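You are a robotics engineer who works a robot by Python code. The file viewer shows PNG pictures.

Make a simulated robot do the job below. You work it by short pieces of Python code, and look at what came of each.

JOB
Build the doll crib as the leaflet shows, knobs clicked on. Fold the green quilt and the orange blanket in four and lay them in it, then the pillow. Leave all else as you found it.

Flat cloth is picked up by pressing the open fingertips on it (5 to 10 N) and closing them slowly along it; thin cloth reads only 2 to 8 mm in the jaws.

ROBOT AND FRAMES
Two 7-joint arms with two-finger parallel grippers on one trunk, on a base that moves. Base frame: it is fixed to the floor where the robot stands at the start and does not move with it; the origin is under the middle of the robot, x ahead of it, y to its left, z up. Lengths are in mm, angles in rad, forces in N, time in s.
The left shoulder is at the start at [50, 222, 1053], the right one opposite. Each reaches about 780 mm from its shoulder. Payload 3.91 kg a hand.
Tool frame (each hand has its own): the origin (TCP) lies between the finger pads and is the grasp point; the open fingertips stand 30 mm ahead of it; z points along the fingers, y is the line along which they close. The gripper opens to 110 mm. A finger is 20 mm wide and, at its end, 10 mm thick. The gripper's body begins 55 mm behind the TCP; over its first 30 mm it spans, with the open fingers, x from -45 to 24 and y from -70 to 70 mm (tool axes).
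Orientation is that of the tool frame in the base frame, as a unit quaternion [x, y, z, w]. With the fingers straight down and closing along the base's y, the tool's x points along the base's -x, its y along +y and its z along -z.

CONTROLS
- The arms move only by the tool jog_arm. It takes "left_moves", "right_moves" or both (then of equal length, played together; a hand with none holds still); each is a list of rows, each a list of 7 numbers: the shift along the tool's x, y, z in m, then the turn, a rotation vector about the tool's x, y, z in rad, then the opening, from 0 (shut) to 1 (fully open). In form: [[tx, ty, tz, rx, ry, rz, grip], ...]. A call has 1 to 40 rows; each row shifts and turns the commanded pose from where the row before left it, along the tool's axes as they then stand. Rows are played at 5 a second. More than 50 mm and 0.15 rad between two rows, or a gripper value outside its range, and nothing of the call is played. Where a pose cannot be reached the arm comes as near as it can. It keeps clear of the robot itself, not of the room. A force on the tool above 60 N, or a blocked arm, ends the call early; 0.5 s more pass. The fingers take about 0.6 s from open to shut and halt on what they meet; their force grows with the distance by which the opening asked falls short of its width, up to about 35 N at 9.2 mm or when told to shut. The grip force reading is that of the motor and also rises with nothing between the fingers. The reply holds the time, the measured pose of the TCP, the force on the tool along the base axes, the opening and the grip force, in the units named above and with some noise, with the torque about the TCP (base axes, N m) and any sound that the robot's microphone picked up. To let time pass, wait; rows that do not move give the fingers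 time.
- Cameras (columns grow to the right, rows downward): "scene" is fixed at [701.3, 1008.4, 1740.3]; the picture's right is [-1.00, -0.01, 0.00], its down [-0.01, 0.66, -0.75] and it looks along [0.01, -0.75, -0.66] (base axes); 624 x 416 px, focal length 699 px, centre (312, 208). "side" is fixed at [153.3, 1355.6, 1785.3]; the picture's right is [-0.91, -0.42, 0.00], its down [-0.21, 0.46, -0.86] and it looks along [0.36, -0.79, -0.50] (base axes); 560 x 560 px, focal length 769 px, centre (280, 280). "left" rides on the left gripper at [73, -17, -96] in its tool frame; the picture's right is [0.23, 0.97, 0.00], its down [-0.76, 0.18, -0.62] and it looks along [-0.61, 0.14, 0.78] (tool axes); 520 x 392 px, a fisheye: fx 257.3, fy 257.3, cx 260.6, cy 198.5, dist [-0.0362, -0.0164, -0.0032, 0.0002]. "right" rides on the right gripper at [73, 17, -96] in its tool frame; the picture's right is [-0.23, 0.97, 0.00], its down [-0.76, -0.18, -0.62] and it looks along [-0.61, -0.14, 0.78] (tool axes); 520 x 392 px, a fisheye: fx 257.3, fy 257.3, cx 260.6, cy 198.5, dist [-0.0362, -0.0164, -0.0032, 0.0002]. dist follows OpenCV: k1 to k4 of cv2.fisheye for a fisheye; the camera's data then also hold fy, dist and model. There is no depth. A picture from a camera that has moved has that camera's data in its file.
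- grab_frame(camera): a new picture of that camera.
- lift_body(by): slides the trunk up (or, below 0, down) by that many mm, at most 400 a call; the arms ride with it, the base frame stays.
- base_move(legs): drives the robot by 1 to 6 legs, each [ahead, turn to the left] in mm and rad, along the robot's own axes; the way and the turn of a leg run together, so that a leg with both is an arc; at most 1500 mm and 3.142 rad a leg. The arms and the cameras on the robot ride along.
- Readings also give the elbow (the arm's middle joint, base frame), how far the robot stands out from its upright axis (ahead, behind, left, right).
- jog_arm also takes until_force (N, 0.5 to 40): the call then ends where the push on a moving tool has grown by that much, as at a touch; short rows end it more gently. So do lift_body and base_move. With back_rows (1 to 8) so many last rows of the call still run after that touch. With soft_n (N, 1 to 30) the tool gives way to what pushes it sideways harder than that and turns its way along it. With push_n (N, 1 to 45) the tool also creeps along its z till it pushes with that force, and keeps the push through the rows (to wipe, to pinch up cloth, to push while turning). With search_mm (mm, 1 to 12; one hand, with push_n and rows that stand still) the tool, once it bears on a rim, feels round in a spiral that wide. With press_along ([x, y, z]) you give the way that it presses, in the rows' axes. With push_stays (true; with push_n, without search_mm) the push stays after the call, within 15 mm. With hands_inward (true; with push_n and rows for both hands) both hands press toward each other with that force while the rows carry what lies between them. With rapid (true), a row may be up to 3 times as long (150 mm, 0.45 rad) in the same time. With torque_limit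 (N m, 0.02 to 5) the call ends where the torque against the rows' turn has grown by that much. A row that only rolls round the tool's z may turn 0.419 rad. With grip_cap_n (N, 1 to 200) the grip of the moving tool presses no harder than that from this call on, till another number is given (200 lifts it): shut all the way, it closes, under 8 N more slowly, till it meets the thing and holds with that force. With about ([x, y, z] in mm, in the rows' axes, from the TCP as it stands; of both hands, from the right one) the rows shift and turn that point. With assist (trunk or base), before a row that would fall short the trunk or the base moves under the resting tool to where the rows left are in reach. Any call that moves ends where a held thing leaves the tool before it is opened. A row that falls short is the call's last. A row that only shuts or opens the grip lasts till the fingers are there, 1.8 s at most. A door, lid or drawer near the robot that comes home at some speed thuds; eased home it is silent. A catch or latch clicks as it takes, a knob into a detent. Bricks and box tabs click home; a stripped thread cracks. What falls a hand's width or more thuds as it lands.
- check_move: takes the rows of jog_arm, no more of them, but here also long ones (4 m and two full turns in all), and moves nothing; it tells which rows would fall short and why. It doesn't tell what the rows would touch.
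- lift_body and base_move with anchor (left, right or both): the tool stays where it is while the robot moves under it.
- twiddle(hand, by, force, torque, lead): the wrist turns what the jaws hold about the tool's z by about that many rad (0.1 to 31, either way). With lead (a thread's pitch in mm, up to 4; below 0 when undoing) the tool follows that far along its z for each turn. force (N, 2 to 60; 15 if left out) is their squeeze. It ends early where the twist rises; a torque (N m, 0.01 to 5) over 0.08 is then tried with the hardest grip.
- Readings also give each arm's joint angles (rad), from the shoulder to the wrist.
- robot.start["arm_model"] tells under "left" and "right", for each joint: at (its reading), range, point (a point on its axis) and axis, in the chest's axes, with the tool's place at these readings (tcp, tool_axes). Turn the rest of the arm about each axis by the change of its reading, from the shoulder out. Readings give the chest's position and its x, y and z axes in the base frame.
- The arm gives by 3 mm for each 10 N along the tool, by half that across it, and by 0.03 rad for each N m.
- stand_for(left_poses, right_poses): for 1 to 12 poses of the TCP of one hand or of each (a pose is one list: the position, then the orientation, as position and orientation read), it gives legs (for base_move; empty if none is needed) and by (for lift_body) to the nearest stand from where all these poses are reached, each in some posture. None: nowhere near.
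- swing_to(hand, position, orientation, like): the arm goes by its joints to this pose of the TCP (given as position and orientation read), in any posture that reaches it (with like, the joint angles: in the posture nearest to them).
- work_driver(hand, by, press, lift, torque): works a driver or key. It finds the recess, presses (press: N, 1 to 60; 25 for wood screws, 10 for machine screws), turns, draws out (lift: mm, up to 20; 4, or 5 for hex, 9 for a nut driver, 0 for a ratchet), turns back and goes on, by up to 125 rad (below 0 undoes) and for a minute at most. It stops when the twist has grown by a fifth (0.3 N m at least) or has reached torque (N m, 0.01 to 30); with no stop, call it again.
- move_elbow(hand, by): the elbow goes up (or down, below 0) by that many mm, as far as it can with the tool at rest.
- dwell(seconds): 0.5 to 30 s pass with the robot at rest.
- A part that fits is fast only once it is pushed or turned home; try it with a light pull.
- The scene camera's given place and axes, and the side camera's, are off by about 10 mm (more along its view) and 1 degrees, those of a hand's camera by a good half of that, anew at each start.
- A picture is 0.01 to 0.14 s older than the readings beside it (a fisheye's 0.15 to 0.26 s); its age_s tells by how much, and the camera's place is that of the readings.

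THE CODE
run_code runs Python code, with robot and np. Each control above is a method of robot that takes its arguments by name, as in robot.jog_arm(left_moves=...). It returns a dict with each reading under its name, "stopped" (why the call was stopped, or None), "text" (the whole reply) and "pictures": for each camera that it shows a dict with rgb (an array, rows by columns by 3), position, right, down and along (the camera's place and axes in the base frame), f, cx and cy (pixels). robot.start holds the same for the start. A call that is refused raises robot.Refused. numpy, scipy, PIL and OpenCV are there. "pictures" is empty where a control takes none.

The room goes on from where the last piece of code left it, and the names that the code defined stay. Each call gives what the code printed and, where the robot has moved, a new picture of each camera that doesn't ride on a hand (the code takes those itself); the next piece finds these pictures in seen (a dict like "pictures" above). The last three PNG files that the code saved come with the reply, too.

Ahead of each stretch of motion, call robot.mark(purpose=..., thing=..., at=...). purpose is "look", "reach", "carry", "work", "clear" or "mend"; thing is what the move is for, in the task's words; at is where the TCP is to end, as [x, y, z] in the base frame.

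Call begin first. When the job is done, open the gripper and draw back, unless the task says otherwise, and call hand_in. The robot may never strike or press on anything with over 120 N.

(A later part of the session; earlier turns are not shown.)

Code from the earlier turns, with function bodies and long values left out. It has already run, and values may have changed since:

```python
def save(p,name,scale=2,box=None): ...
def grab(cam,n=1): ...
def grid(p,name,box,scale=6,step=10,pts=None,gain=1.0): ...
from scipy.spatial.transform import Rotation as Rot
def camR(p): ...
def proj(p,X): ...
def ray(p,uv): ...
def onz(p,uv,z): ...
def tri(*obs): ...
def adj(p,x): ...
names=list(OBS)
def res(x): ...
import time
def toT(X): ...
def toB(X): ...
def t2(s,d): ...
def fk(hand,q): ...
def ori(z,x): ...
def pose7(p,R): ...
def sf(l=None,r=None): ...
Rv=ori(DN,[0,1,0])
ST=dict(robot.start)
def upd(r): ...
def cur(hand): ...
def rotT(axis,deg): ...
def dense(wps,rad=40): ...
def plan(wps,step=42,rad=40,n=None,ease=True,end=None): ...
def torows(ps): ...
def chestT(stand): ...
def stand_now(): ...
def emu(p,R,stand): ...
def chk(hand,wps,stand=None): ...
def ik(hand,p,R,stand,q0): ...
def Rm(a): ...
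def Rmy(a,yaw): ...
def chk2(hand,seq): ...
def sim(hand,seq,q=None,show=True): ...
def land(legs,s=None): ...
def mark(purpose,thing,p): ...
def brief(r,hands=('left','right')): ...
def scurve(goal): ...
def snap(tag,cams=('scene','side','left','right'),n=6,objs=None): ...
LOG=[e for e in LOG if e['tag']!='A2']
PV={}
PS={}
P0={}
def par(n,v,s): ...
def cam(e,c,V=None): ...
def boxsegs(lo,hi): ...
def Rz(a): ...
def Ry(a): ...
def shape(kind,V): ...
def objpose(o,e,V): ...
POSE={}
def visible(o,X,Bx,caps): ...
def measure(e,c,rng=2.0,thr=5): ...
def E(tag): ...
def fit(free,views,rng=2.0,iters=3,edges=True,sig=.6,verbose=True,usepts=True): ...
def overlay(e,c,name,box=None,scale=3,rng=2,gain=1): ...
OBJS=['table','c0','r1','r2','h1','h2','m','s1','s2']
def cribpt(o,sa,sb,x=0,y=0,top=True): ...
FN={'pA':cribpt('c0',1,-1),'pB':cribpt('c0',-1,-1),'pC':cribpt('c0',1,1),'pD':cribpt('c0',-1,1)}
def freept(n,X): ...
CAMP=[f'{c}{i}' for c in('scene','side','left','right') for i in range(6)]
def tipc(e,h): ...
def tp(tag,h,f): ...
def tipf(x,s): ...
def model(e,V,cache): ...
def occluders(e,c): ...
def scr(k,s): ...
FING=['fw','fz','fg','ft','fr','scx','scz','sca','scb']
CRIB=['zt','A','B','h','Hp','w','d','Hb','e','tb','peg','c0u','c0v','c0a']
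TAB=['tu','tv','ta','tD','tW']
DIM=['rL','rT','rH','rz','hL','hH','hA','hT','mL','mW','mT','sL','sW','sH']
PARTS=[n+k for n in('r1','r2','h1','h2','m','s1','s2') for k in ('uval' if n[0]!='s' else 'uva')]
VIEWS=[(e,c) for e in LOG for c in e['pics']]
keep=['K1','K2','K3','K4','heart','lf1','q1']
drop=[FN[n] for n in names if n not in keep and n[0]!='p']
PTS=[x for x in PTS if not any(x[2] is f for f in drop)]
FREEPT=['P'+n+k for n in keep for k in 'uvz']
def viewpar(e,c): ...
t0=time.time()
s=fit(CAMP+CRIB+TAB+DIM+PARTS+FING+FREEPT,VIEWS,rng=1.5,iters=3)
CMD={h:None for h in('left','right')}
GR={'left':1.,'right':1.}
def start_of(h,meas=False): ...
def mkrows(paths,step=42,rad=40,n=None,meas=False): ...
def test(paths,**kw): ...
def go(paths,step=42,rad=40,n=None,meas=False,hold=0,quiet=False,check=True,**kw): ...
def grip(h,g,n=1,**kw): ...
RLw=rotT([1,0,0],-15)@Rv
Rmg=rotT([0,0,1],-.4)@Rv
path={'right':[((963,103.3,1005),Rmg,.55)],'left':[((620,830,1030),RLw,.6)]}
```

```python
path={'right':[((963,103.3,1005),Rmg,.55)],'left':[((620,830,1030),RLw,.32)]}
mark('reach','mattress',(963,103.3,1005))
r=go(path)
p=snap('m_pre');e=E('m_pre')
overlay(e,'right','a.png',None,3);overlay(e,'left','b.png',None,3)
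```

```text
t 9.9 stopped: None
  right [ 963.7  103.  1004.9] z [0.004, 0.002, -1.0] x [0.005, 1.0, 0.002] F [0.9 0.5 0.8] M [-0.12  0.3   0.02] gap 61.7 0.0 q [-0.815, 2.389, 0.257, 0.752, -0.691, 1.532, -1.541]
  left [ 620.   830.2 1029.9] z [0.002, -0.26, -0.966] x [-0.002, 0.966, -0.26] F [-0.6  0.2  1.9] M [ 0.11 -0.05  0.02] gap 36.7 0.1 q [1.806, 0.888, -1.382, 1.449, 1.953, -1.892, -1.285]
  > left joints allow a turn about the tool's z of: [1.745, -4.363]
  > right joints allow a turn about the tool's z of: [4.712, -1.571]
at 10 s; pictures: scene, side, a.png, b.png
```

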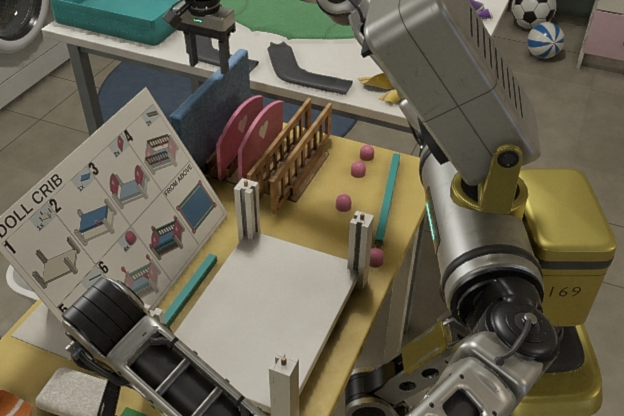

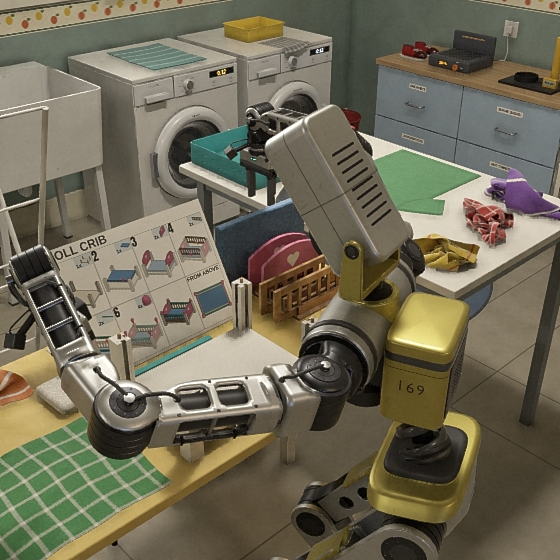

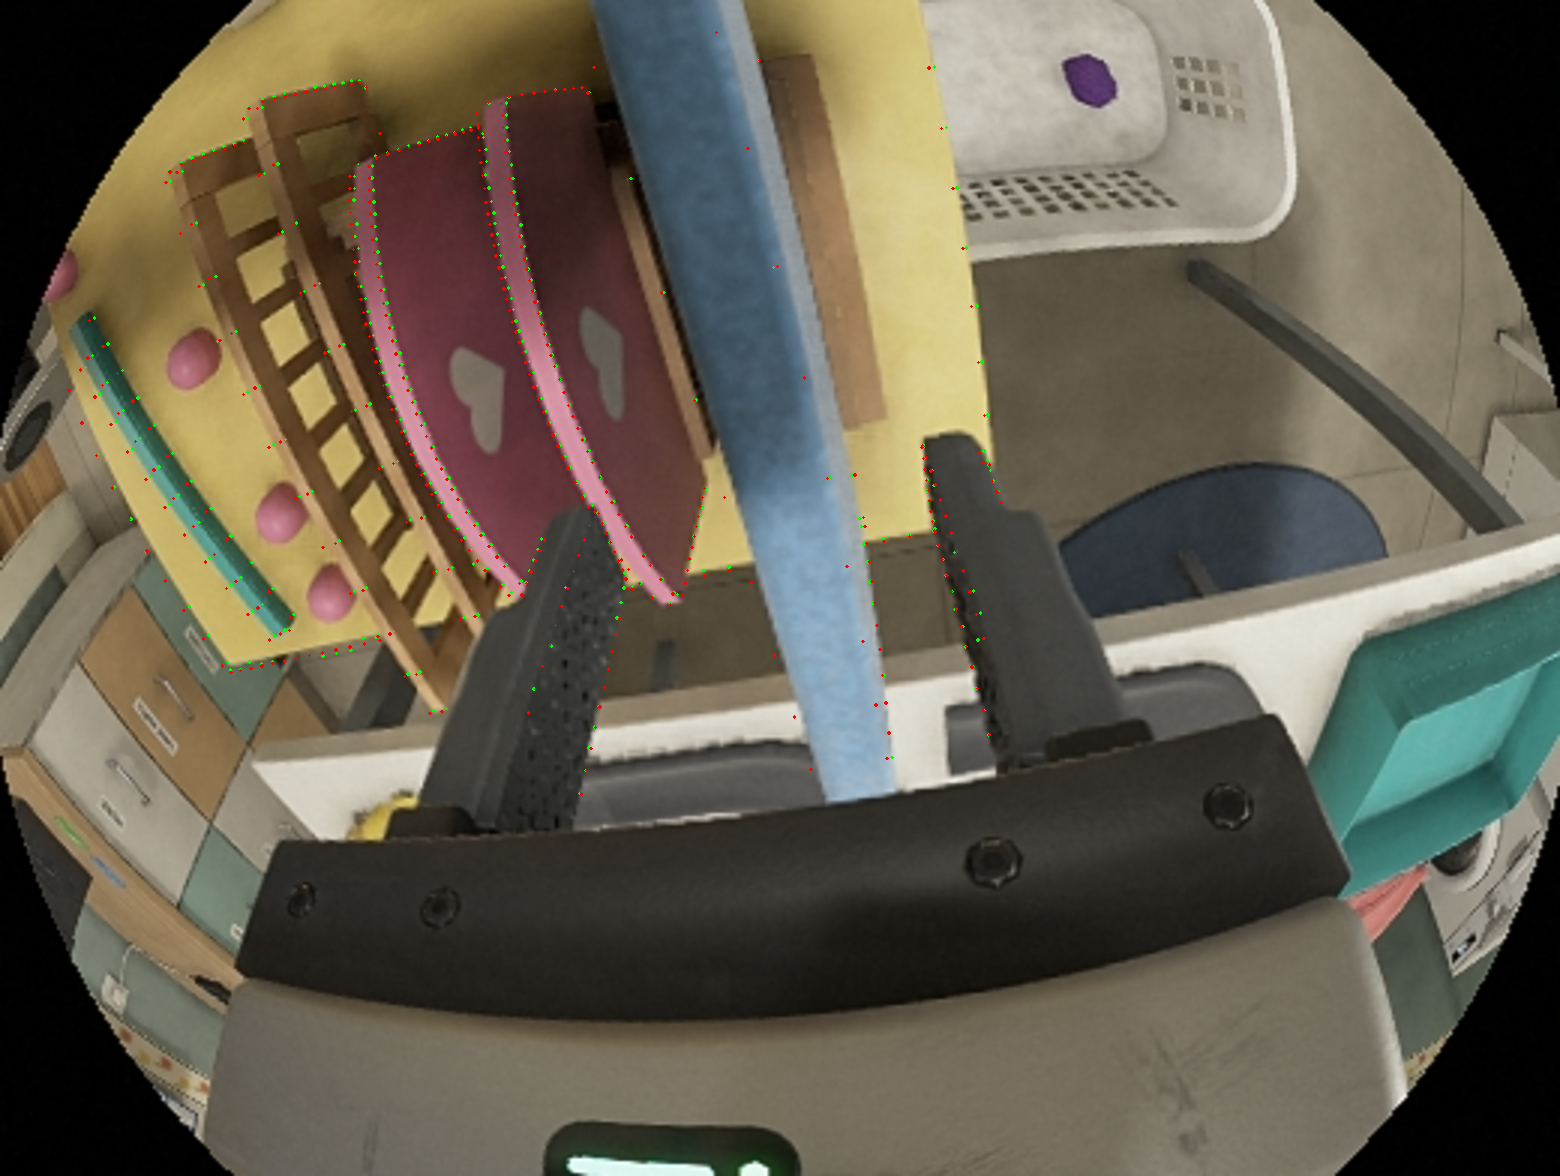

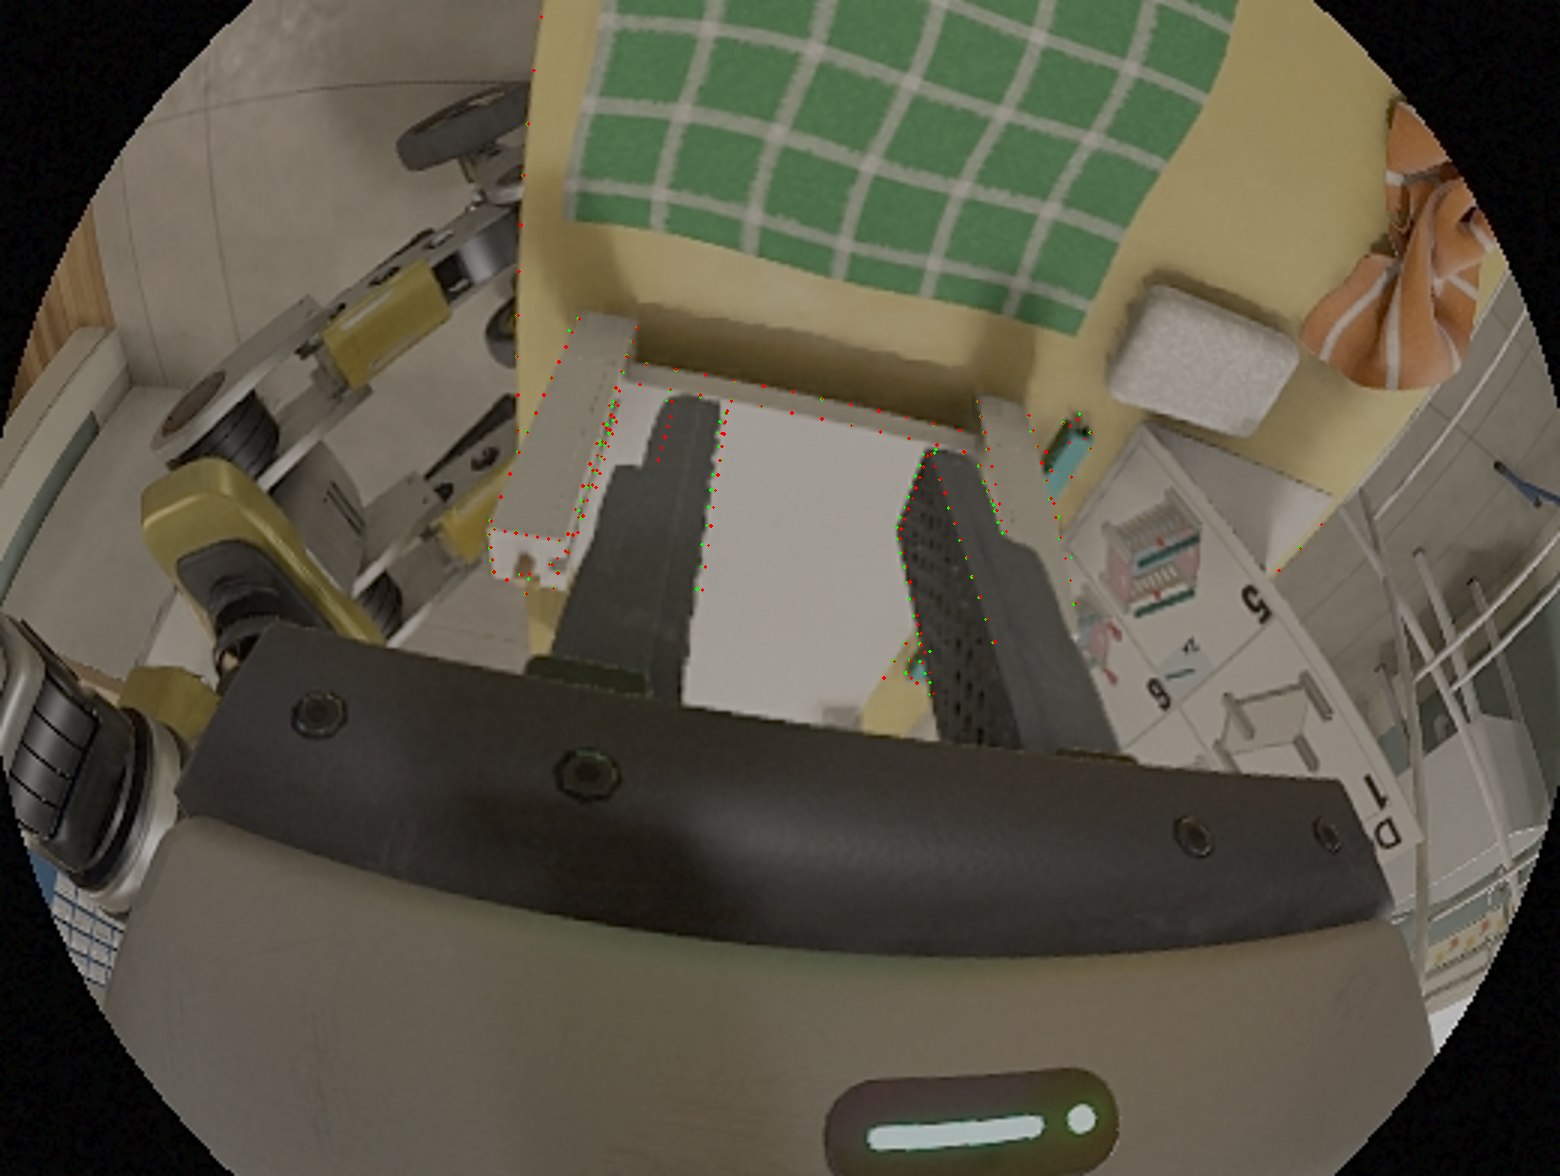

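```python
import inspect
_src_model=model
def model(e,V,cache):
    e2=dict(e);e2['gl']=e['gl']+V.get(e['tag']+'gl',0);e2['gr']=e['gr']+V.get(e['tag']+'gr',0)
    return _src_model(e2,V,cache)
def gappar(e):
    ks=[e['tag']+'gl',e['tag']+'gr']
    for k in ks:
        if k not in PV: par(k,0,1.5)
    return ks
VIEWS=[(e,c) for e in LOG for c in e['pics']]
VP=sum([viewpar(e,c) for e in LOG for c in('left','right')],[])+gappar(E('m_pre'))
P0['rz']=8;P0['mT']=22;P0['mL']=288;P0['mW']=180;P0['rH']=90;P0['hH']=100;P0['hA']=30;P0['Hb']=44;P0['tb']=14;P0['rL']=300;P0['hL']=200
s=fit(DIM+PARTS+gappar(E('m_pre')),VIEWS,rng=4,iters=2,verbose=False)
s=fit(CAMP+CRIB+TAB+DIM+PARTS+FING+FREEPT+VP,VIEWS,rng=1.5,iters=3)
overlay(E('m_pre'),'right','a.png',(0,0,360,290),4)
```

```text
cost 425.7 n 5283
scene0=-9.81(0.67), scene1=0.89(0.83), scene2=19.00(0.59), scene3=-0.68(0.03), scene4=0.30(0.03), scene5=-0.39(0.03), side0=-0.57(0.97), side1=-0.73(1.40), side2=1.95(0.80), side3=-0.05(0.04), side4=0.64(0.03), side5=-0.08(0.03), left0=-6.37(0.24), left1=5.08(0.40), left2=3.59(0.51), left3=0.56(0.05), left4=0.06(0.04), left5=0.29(0.04), right0=2.18(0.24), right1=-4.74(0.40), right2=-2.23(0.51), right3=-0.39(0.05), right4=0.43(0.03), right5=-0.25(0.03), zt=756.85(0.58), A=220.23(0.13), B=320.07(0.15), h=15.93(0.03), Hp=162.02(0.27), w=9.42(0.13), d=6.86(0.15), Hb=46.52(0.26), e=5.61(0.09), tb=17.42(0.30), peg=9.98(0.43), c0u=647.69(0.13), c0v=511.61(0.11), c0a=0.04(0.02), tu=479.74(0.27), tv=-59.70(0.27), ta=-0.27(0.03), tD=570.15(0.39), tW=1150.59(1.07), rL=299.96(0.48), rT=7.95(0.15), rH=87.92(0.67), rz=9.25(0.68), hL=199.98(0.52), hH=98.77(0.73), hA=29.50(0.35), hT=8.20(0.10), mL=290.94(0.66), mW=175.87(0.70), mT=24.29(0.26), sL=279.79(0.51), sW=14.58(0.18), sH=17.09(0.26), r1u=754.23(0.44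), r1v=104.05(0.29), r1a=-0.49(0.07), r1l=0.09(0.28), r2u=804.60(0.58), r2v=103.56(0.33), r2a=-0.51(0.07), r2l=-0.16(0.37), h1u=854.76(0.48), h1v=102.95(0.34), h1a=-0.45(0.09), h1l=-2.66(0.22), h2u=904.45(0.43), h2v=102.67(0.29), h2a=-0.56(0.08), h2l=-2.49(0.21), mu=965.91(0.47), mv=102.84(0.37), ma=-0.54(0.09), ml=-0.51(0.16), s1u=559.58(0.21), s1v=106.21(0.39), s1a=10.72(0.08), s2u=809.55(0.24), s2v=546.74(0.37), s2a=-0.32(0.08), fw=9.63(0.06), fz=29.83(0.48), fg=0.62(0.12), ft=9.26(0.11), fr=-0.69(0.33), scx=23.20(0.22), scz=-63.81(0.51), sca=25.09(0.13), scb=45.76(0.22), PK1u=648.25(1.03), PK1v=-13.89(0.88), PK1z=769.23(1.28), PK2u=646.08(0.98), PK2v=49.83(0.84), PK2z=768.71(1.22), PK3u=636.35(2.31), PK3v=165.44(3.90), PK3z=770.12(3.62), PK4u=524.76(0.77), PK4v=287.03(0.75), PK4z=769.01(1.10), Pheartu=847.55(2.24), Pheartv=101.65(2.95), Pheartz=827.85(3.12), Plf1u=994.13(4.15), Plf1v=282.08(4.35), Plf1z=1024.76(3.42), Pq1u=778.40(1.35), Pq1v=742.18(0.88), Pq1z=762.36(1.92), startleft0=-0.03(0.26), startleft1=-0.22(0.25), startleft2=-0.02(0.28), startleft3=-0.01(0.04), startleft4=-0.00(0.04), startleft5=0.00(0.04), startright0=-0.09(0.26), startright1=-0.27(0.24), startright2=-0.18(0.29), startright3=0.06(0.04), startright4=0.01(0.04), startright5=0.02(0.03), Aleft0=-0.04(0.26), Aleft1=-0.20(0.25), Aleft2=-0.16(0.28), Aleft3=0.01(0.04), Aleft4=-0.01(0.04), Aleft5=-0.01(0.04), Aright0=-0.06(0.27), Aright1=0.07(0.24), Aright2=-0.53(0.28), Aright3=0.06(0.03), Aright4=0.03(0.04), Aright5=-0.09(0.03), m_preleft0=0.30(0.25), m_preleft1=-0.22(0.30), m_preleft2=0.23(0.30), m_preleft3=0.02(0.04), m_preleft4=-0.01(0.04), m_preleft5=0.01(0.04), m_preright0=0.17(0.26), m_preright1=-0.19(0.29), m_preright2=0.68(0.32), m_preright3=0.01(0.04), m_preright4=0.13(0.04), m_preright5=0.07(0.04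), m_pregl=-0.20(0.27), m_pregr=0.20(0.26)
at 10 s; pictures: a.png
```

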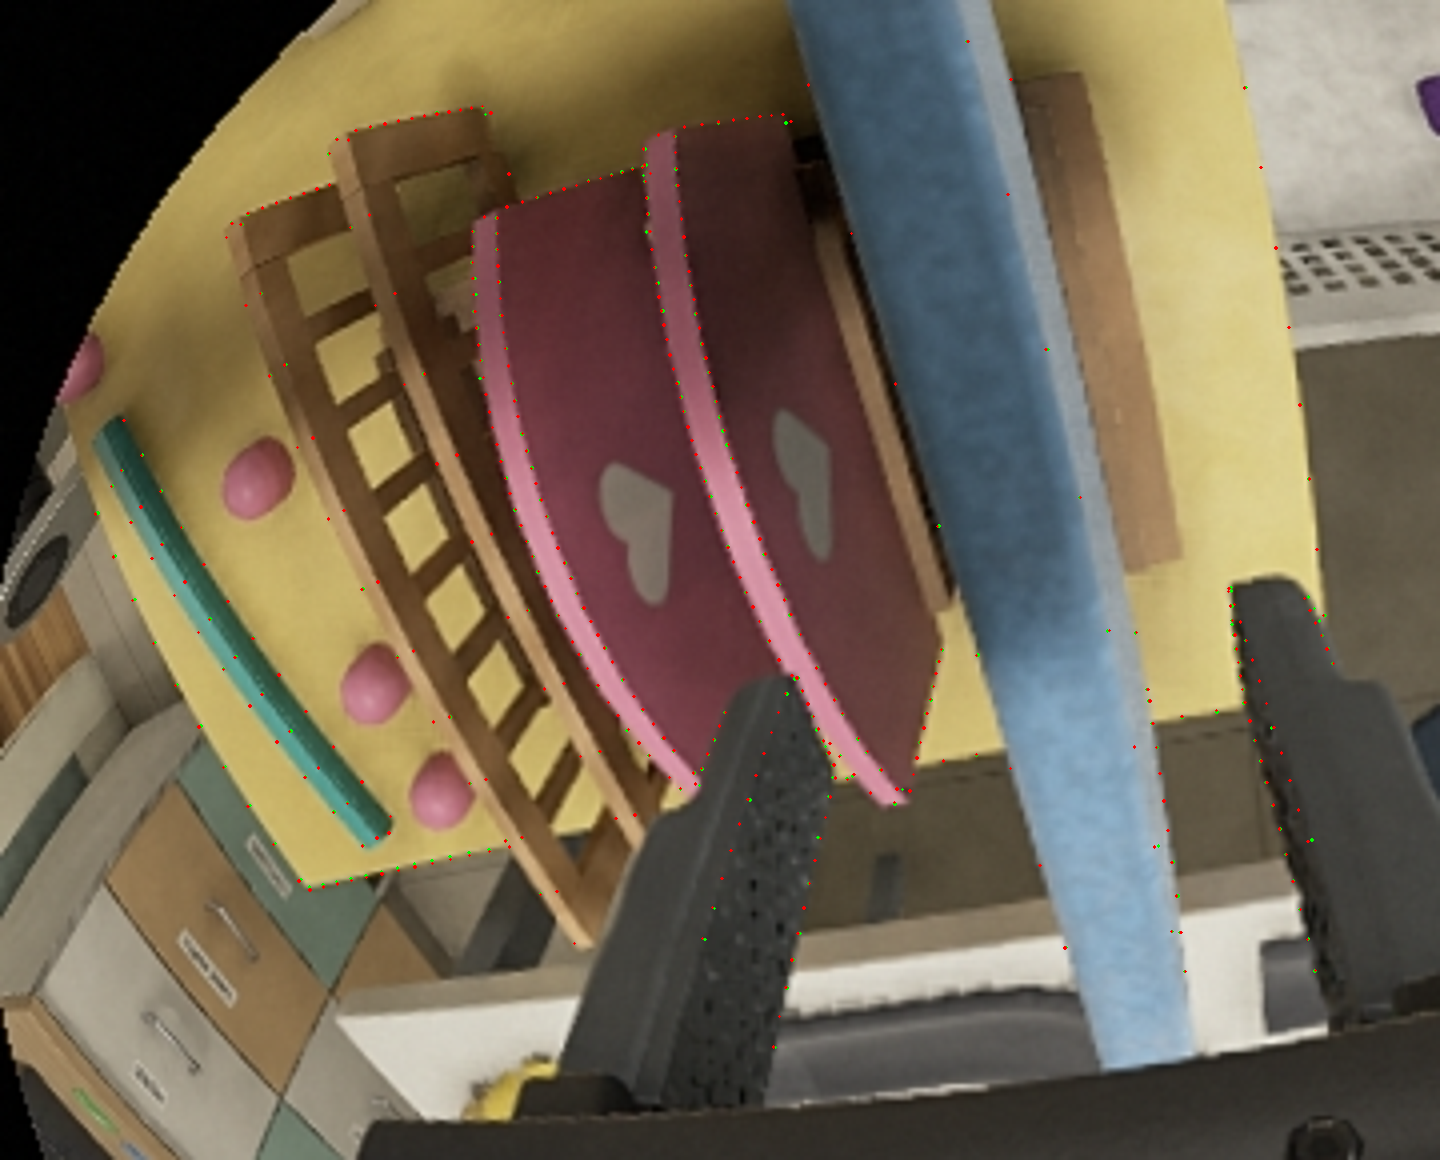

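```python
Rmg=rotT([0,0,1],-.45)@Rv
mark('reach','mattress',(963.9,103.2,952))
r=go({'right':[((963.9,103.2,952),Rmg,.42)]},step=25)
r=grip('right',0,1,grip_cap_n=28)
p=snap('m_grip',objs=[o for o in OBJS if o!='m']);save(p['right'],'a.png')
SA=stand_now();SB=(SA[0]-330*np.cos(np.radians(SA[2])),SA[1]-330*np.sin(np.radians(SA[2])),SA[2],SA[3])
seq=[((964,103,1000),Rmg,SA),((905,103,1045),Rm(48),SA),((850,110,1062),Rm(22),SA),((555,300,1060),Rm(22),SB),((565,511,1045),Rm(25),SB),((565,511,880),Rm(25),SB),((552,511,840),Rm(8),SB),((500,511,845),Rm(8),SB)]
print(chk2('right',seq))
```

```text
t 11.3 stopped: None
  right [964.1 103.1 951. ] z [0.001, 0.002, -1.0] x [0.008, 1.0, 0.002] F [-0.2 -0.7  0.9] M [ 0.11 -0.03  0.14] gap 45.6 0.0 q [-0.859, 2.344, 0.246, 0.86, -0.703, 1.396, -1.506]
  > right joints allow a turn about the tool's z of: [4.712, -1.571]
t 12.3 stopped: None
  right [963.9 103.2 951.2] z [0.001, 0.002, -1.0] x [0.008, 1.0, 0.002] F [-0.1 -0.2  0.7] M [ 0.04 -0.03  0.06] gap 24.0 27.4 q [-0.859, 2.346, 0.246, 0.86, -0.702, 1.398, -1.508]
  > right joints allow a turn about the tool's z of: [4.712, -1.571]
right hand would fall short: row 5, 6, 7, 8 (row 5: joint 1, 2 at its end (1 is at the shoulder); short by 173.0 mm and 0.035 rad; another posture of the arm reaches the last pose; with assist the robot looks for a place from which the rows are in reach)
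at 12 s; pictures: scene, side, a.png
```

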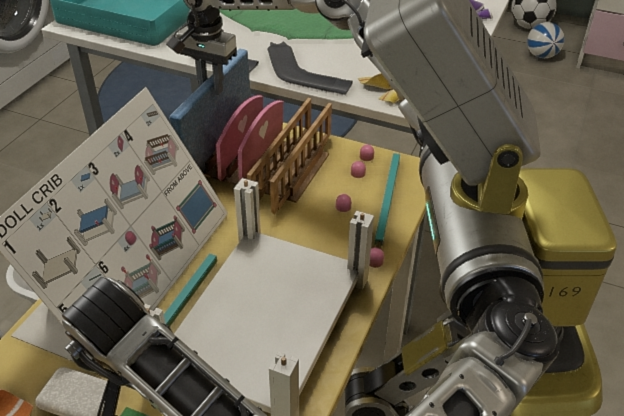

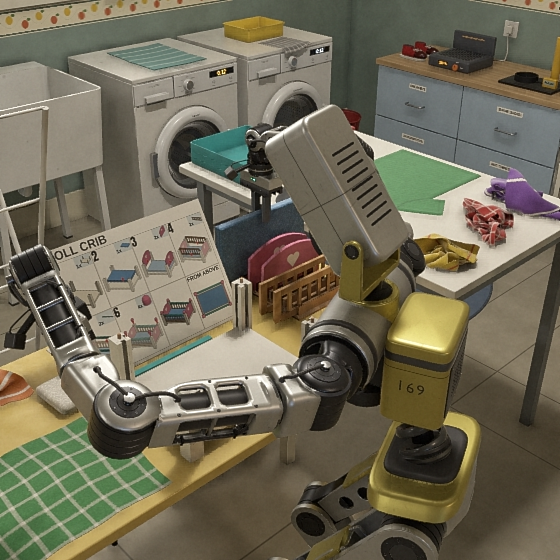

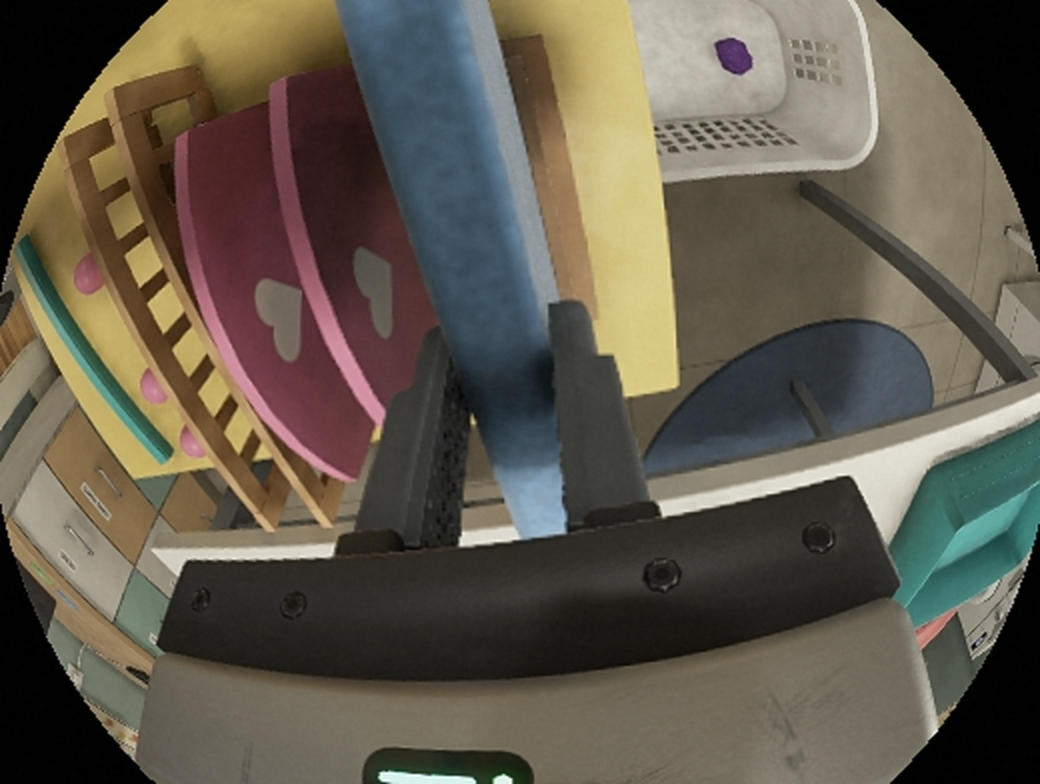

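```python
for d,t in ((330,0),(380,0),(330,15),(330,30),(280,30),(380,20)):
  for zz,vv in ((1062,110),(1020,60)):
    l=land([[-d,np.radians(t)]]);SB=(l[0],l[1],l[2],SA[3])
    seq=[((964,103,1000),Rmg,SA),((905,103,1035),Rm(48),SA),((850,vv,zz),Rm(15),SA),((555,300,1020),Rm(15),SB),((565,511,1000),Rm(15),SB),((565,511,880),Rm(25),SB),((552,511,840),Rm(8),SB),((500,511,845),Rm(8),SB)]
    print(d,t,zz,l,chk2('right',seq)[:150])
```

```text
330 0 1062 [ -1.   277.93  23.24] every row is in reach
330 0 1020 [ -1.   277.93  23.24] every row is in reach
380 0 1062 [-46.94 258.2   23.24] every row is in reach
380 0 1020 [-46.94 258.2   23.24] every row is in reach
330 15 1062 [ 19.4  239.95  38.24] every row is in reach
330 15 1020 [ 19.4  239.95  38.24] every row is in reach
330 30 1062 [ 45.99 206.22  53.24] right hand would fall short: row 4 (row 4: joint 4 at its end (1 is at the shoulder); short by 91.0 mm and 0.332 rad; another posture of the arm reach
330 30 1020 [ 45.99 206.22  53.24] right hand would fall short: row 4, 5 (row 4: joint 4 at its end (1 is at the shoulder); short by 112.0 mm and 0.314 rad; another posture of the arm r
280 30 1062 [ 84.81 236.81  53.24] right hand would fall short: row 4, 5 (row 4: joint 4 at its end (1 is at the shoulder); short by 125.0 mm and 0.401 rad; another posture of the arm r
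280 30 1020 [ 84.81 236.81  53.24] right hand would fall short: row 4, 5 (row 4: joint 4 at its end (1 is at the shoulder); short by 142.0 mm and 0.367 rad; another posture of the arm r
380 20 1062 [-13.99 200.9   43.24] every row is in reach
380 20 1020 [-13.99 200.9   43.24] every row is in reach
at 12 s; pictures: scene, side
```

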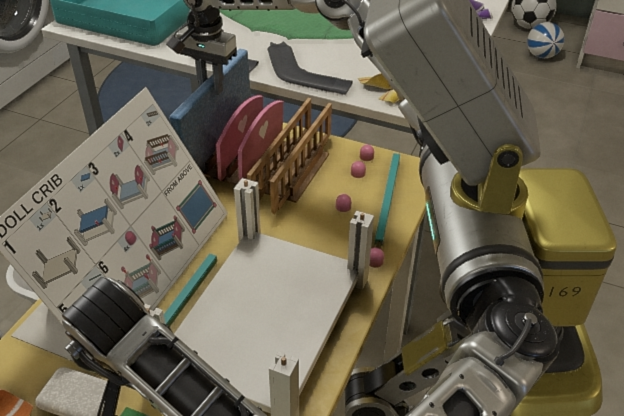

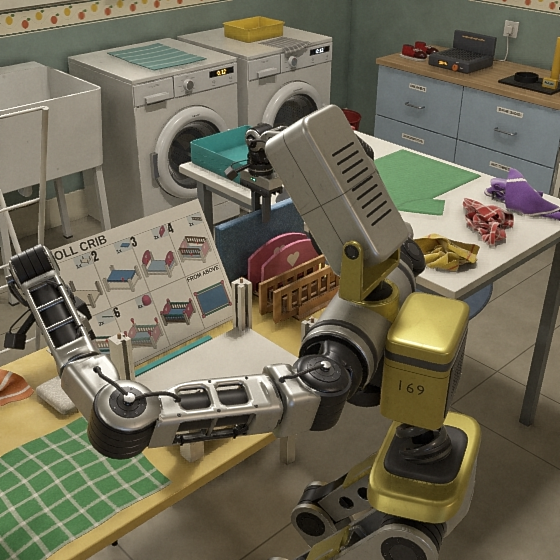

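```python
mark('carry','mattress',(552,511.6,840))
r=go({'right':[((964,103,1005),Rmg),((915,100,1035),Rm(50)),((870,90,1030),Rm(15))]},rad=25)
print(toT(ST['right_elbow']))
p=snap('m_up',objs=[o for o in OBJS if o!='m']);save(p['right'],'a.png')
l=land([[-340,0]]);SB=(l[0],l[1],l[2],SA[3])
seq=[((555,300,1015),Rm(15),SB),((565,511,1000),Rm(15),SB),((565,511,880),Rm(25),SB),((552,511,840),Rm(8),SB),((500,511,845),Rm(8),SB)]
print(chk2('right',seq))
```

```text
t 15.2 stopped: None
  right [ 870.5   90.  1028.9] z [0.965, 0.001, -0.262] x [-0.001, 1.0, -0.001] F [-0.8  0.   0.9] M [-0.11  0.58  0.06] gap 24.0 27.5 q [0.904, 2.098, -1.031, 2.26, -2.812, 0.609, 0.045]
  > right joints allow a turn about the tool's z of: [4.189, -3.142]
[ 448.83  -60.22 1144.  ]
every row is in reach
at 15 s; pictures: scene, side, a.png
```

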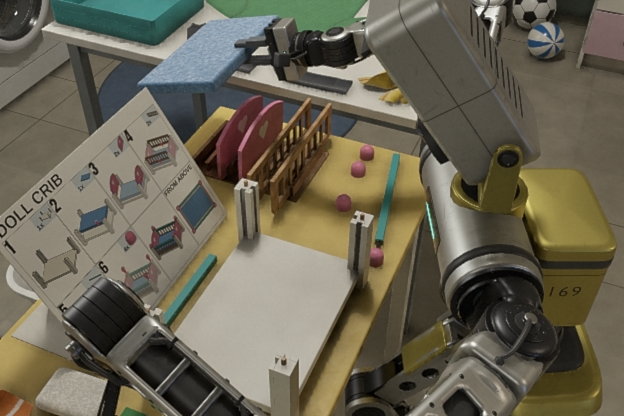

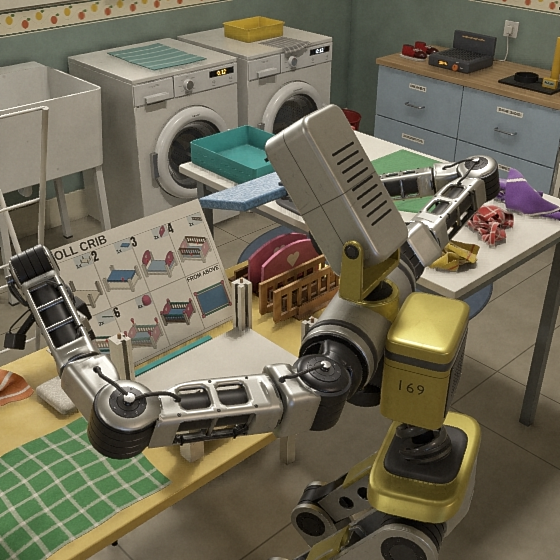

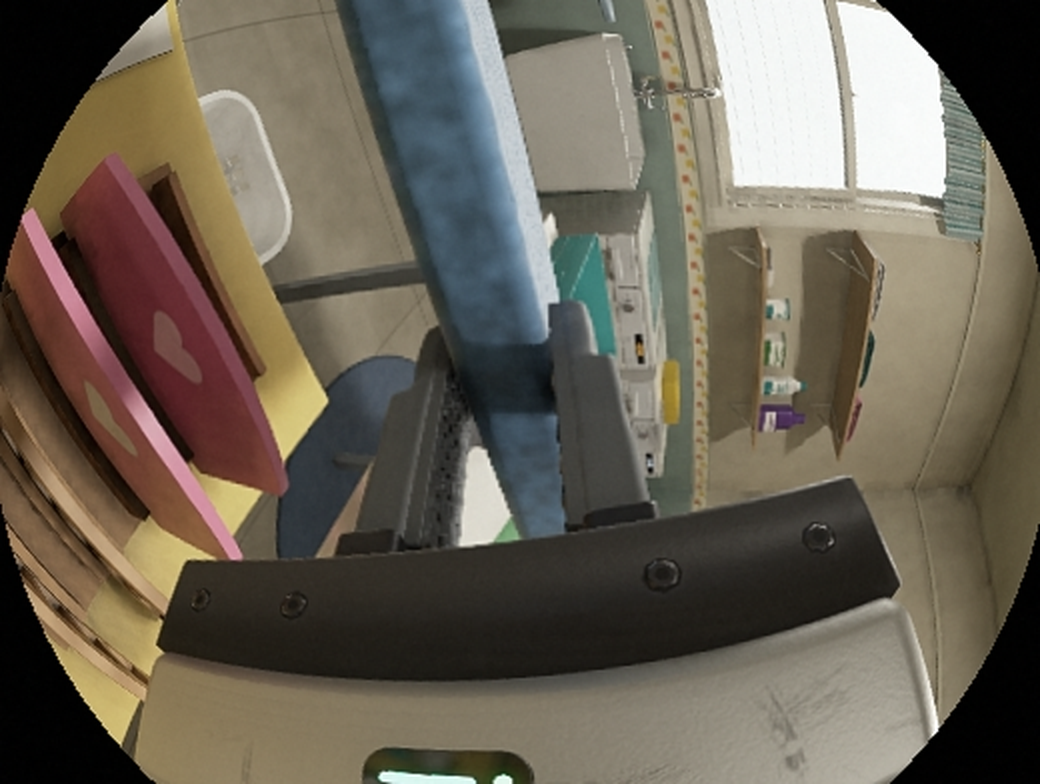

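```python
def base(legs,**kw):
    r=upd(robot.base_move(legs=legs,**kw));CMD['left']=CMD['right']=None;brief(r);print(np.round(stand_now(),1));return r
r=base([[-340,0]])
r=go({'right':[((556,300,1015),Rm(15)),((556,511.6,1000),Rm(15))]})
print(toT(ST['right_elbow']))
def held(o,hand,Rrel,prel):
    "thing o rides in the hand: its axes and origin in tool axes, with small free offsets"
    for i,k in enumerate(('x','y','z','rx','ry','rz')): par(o+k,0,[5,.5,5,.01,.02,.004][i])
    def f(e,V):
        p,R=e[hand];Q=Rot.from_rotvec([V[o+'rx'],V[o+'ry'],V[o+'rz']]).as_matrix()
        return p+R@(Q@np.array(prel,float)+[V[o+'x'],V[o+'y'],V[o+'z']]),R@Q@Rrel
    POSE[o]=f;return [o+k for k in('x','y','z','rx','ry','rz')]
pg,Rg=E('m_grip')['right'];RREL=Rv.T
MH=held('mH','right',RREL,[-.3,0,pg[2]-766])
OBJS=['table','c0','r1','r2','h1','h2','s1','s2','mH']
for t in('m_grip','m_up'): E(t)['objs']=list(OBJS)
p=snap('m_over');e=E('m_over')
overlay(e,'scene','a.png',(110,130,450,416),4);overlay(e,'side','b.png',(80,220,400,480),4);overlay(e,'left','c.png',None,2.5)
```

```text
t 17.5 stopped: None
  left [ 310.8  698.3 1029.9] z [0.002, -0.261, -0.965] x [-0.006, 0.965, -0.261] F [-0.3  1.2  2.9] M [-0.06 -0.12  0.12] gap 36.7 0.0 q [1.806, 0.888, -1.384, 1.45, 1.953, -1.89, -1.283]
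  right [ 563.7  -41.3 1028.9] z [0.965, 0.005, -0.261] x [-0.005, 1.0, 0.002] F [-1.6 -0.2  0.3] M [-0.21  0.49  0.07] gap 24.0 27.2 q [0.909, 2.098, -1.037, 2.26, -2.817, 0.609, 0.051]
[  -5.7  275.3   23.4 1052.5]
t 21.0 stopped: None
  right [ 555.5  511.5 1000.2] z [0.966, 0.004, -0.258] x [-0.004, 1.0, 0.004] F [-0.4  0.5  1. ] M [-0.47  0.51  0.05] gap 24.0 27.3 q [1.829, -0.031, -1.927, 1.328, -2.513, 1.592, 0.297]
  > right joints allow a turn about the tool's z of: [2.967, -3.491]
[ 382.06  231.11 1122.  ]
at 21 s; pictures: scene, side, a.png, b.png, c.png
```

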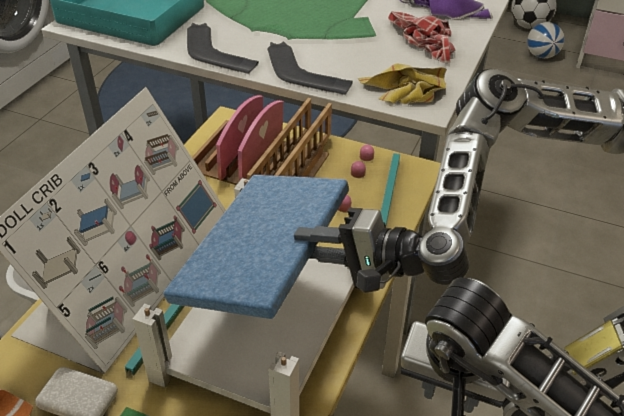

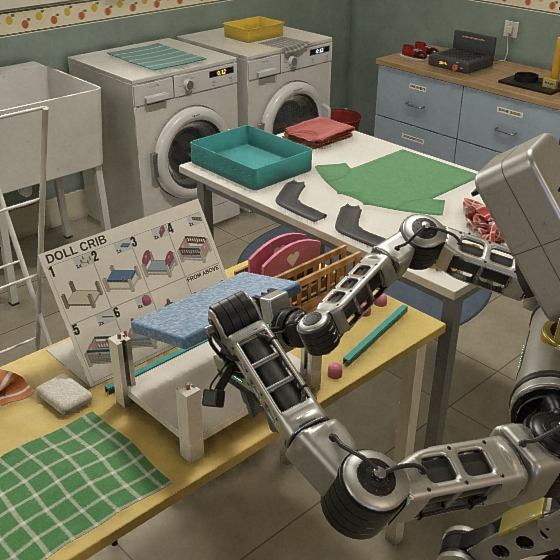

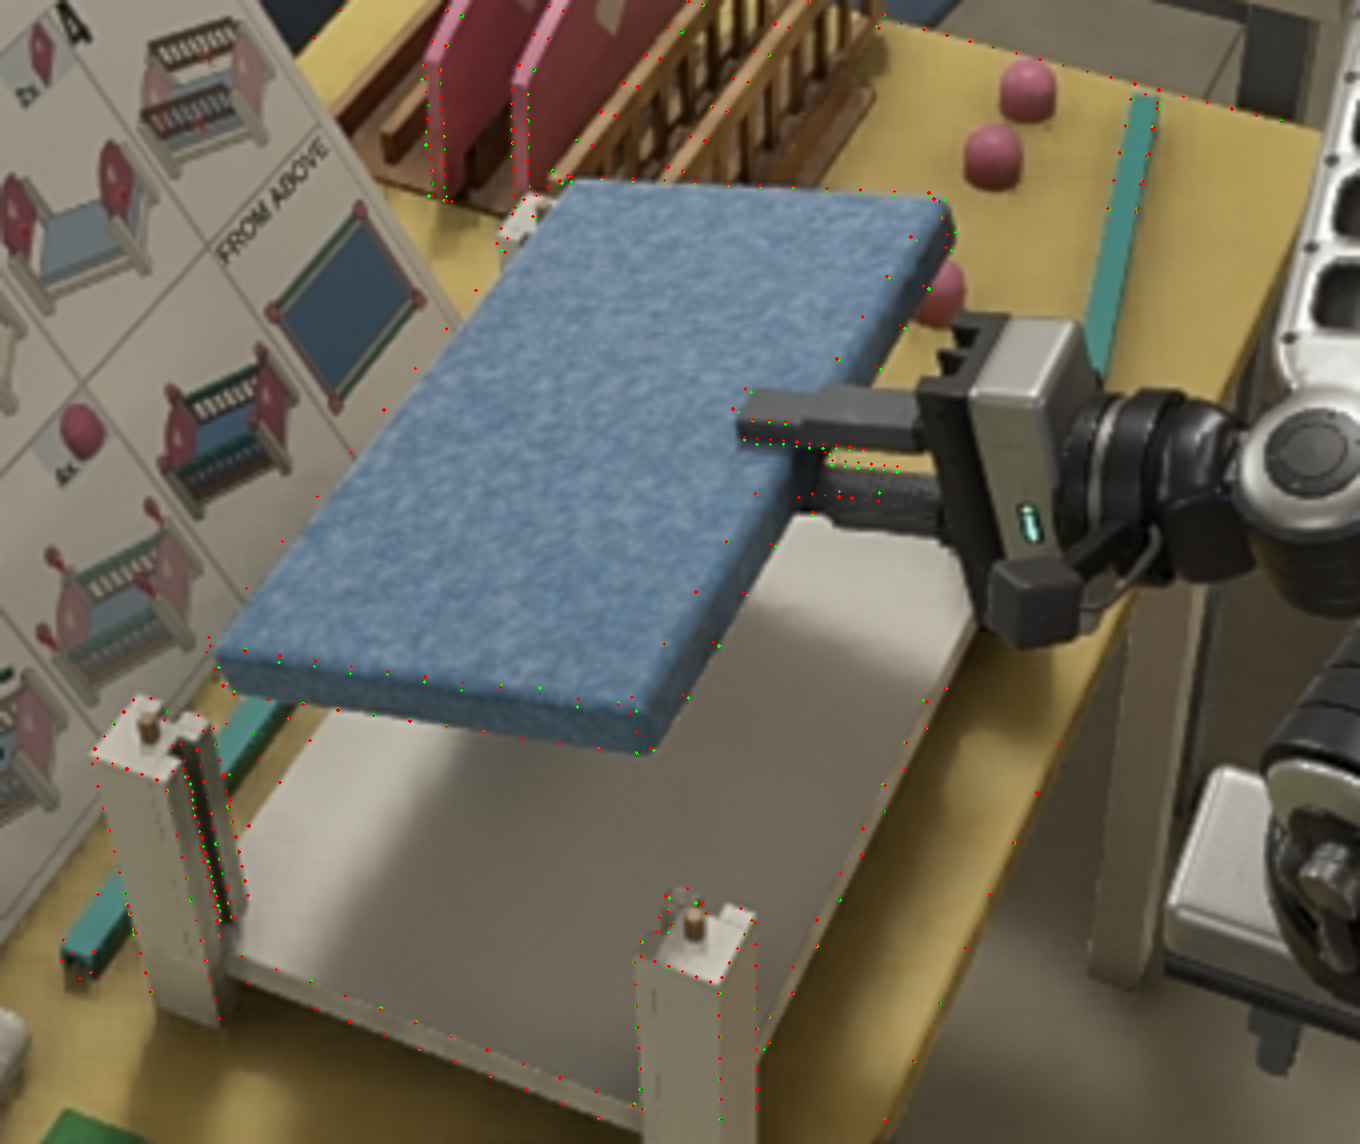

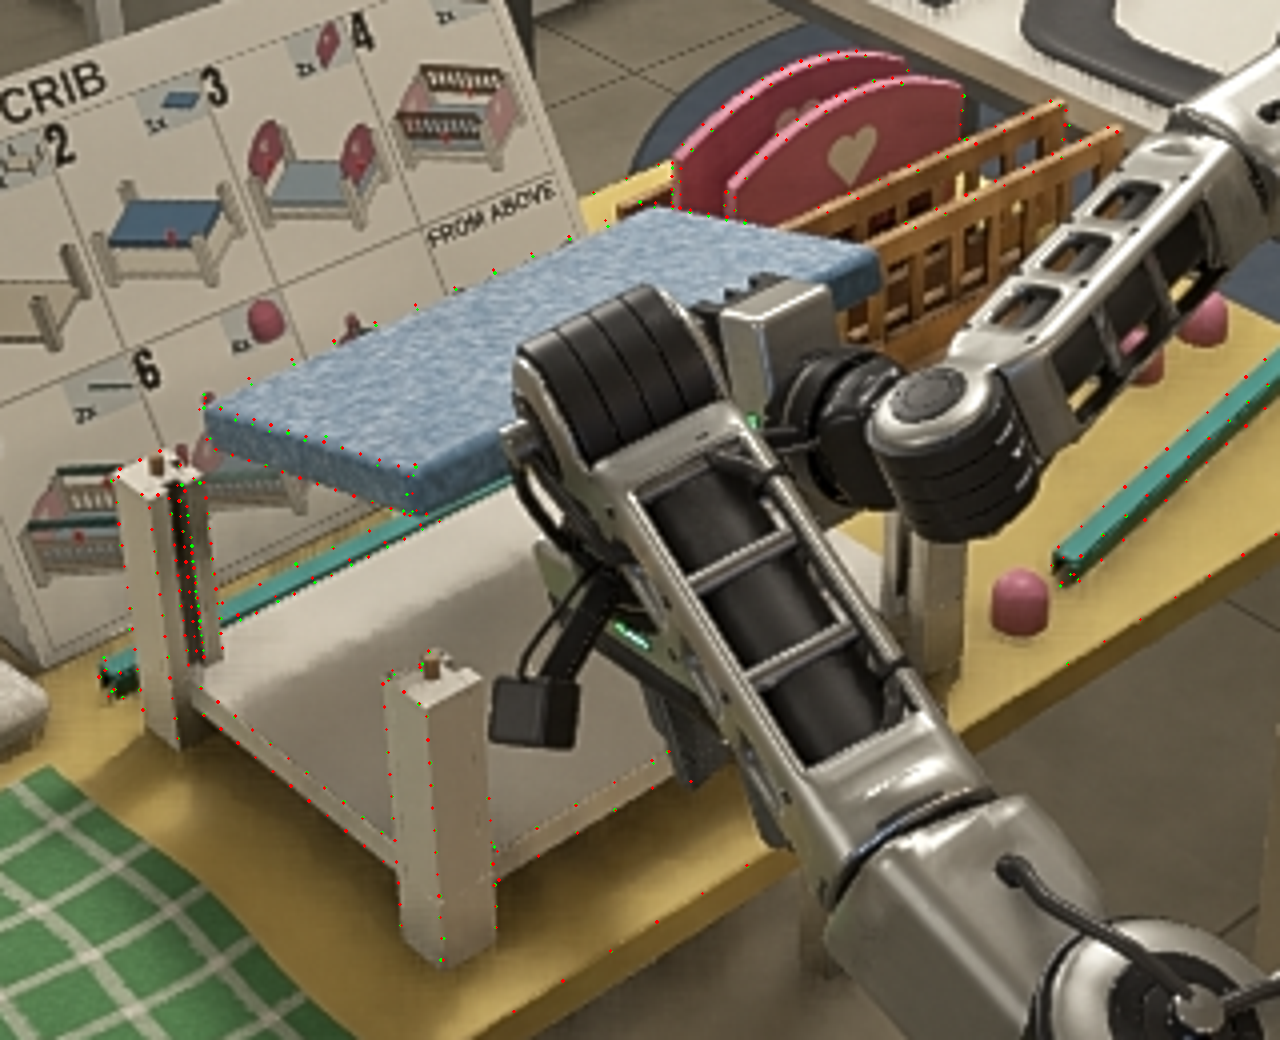

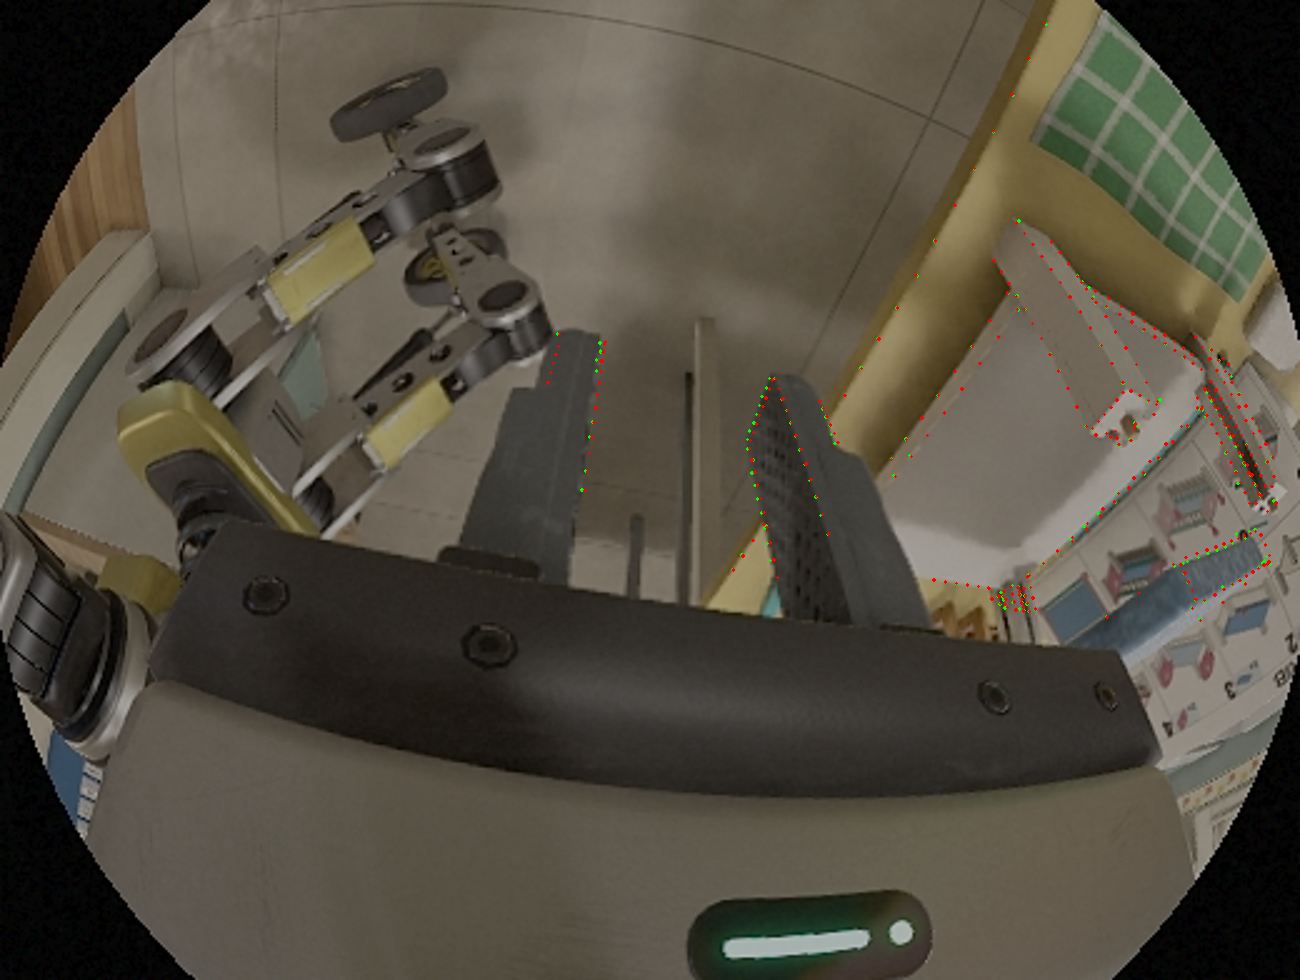

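```python
e=E('m_over');PS['mHrx']=.04;PV['mHrx']=.02
V1=[(e,c) for c in e['pics']]+[(E('m_up'),'scene'),(E('m_up'),'side')]
s=fit(MH+gappar(e),V1,rng=3,iters=2,usepts=False)
s=fit(MH+gappar(e)+['mL','mW','mT'],V1,rng=1.5,iters=3,usepts=False)
def corners(o,e):
    p,R=objpose(o,e,PV);S,B=shape(o[0],PV);lo,hi=B[0]
    return np.array([p+R@[x,y,z] for z in(lo[2],hi[2]) for y in(lo[1],hi[1]) for x in(lo[0],hi[0])])
print(corners('mH',e).round(1))
overlay(e,'scene','a.png',(150,160,400,330),6);overlay(e,'right','b.png',None,2.5)
```

```text
cost 373.0 n 2409
mHx=0.17(0.35), mHy=0.24(0.23), mHz=-2.48(0.38), mHrx=0.70(0.10), mHry=-0.41(0.13), mHrz=0.17(0.06), m_overgl=-0.85(0.23), m_overgr=0.22(0.16)
cost 200.8 n 2325
mHx=0.29(0.57), mHy=-0.04(0.29), mHz=-2.79(0.71), mHrx=0.51(0.15), mHry=-0.39(0.17), mHrz=0.09(0.11), m_overgl=-1.06(0.22), m_overgr=0.29(0.16), mL=290.43(0.96), mW=175.60(0.78), mT=23.79(0.30)
[[ 727.7  365.9  939.5]
 [ 734.   365.8  962.5]
 [ 728.6  656.3  940.5]
 [ 735.   656.2  963.4]
 [ 558.4  366.3  986.4]
 [ 564.8  366.2 1009.3]
 [ 559.4  656.7  987.3]
 [ 565.7  656.6 1010.3]]
at 21 s; pictures: a.png, b.png
```

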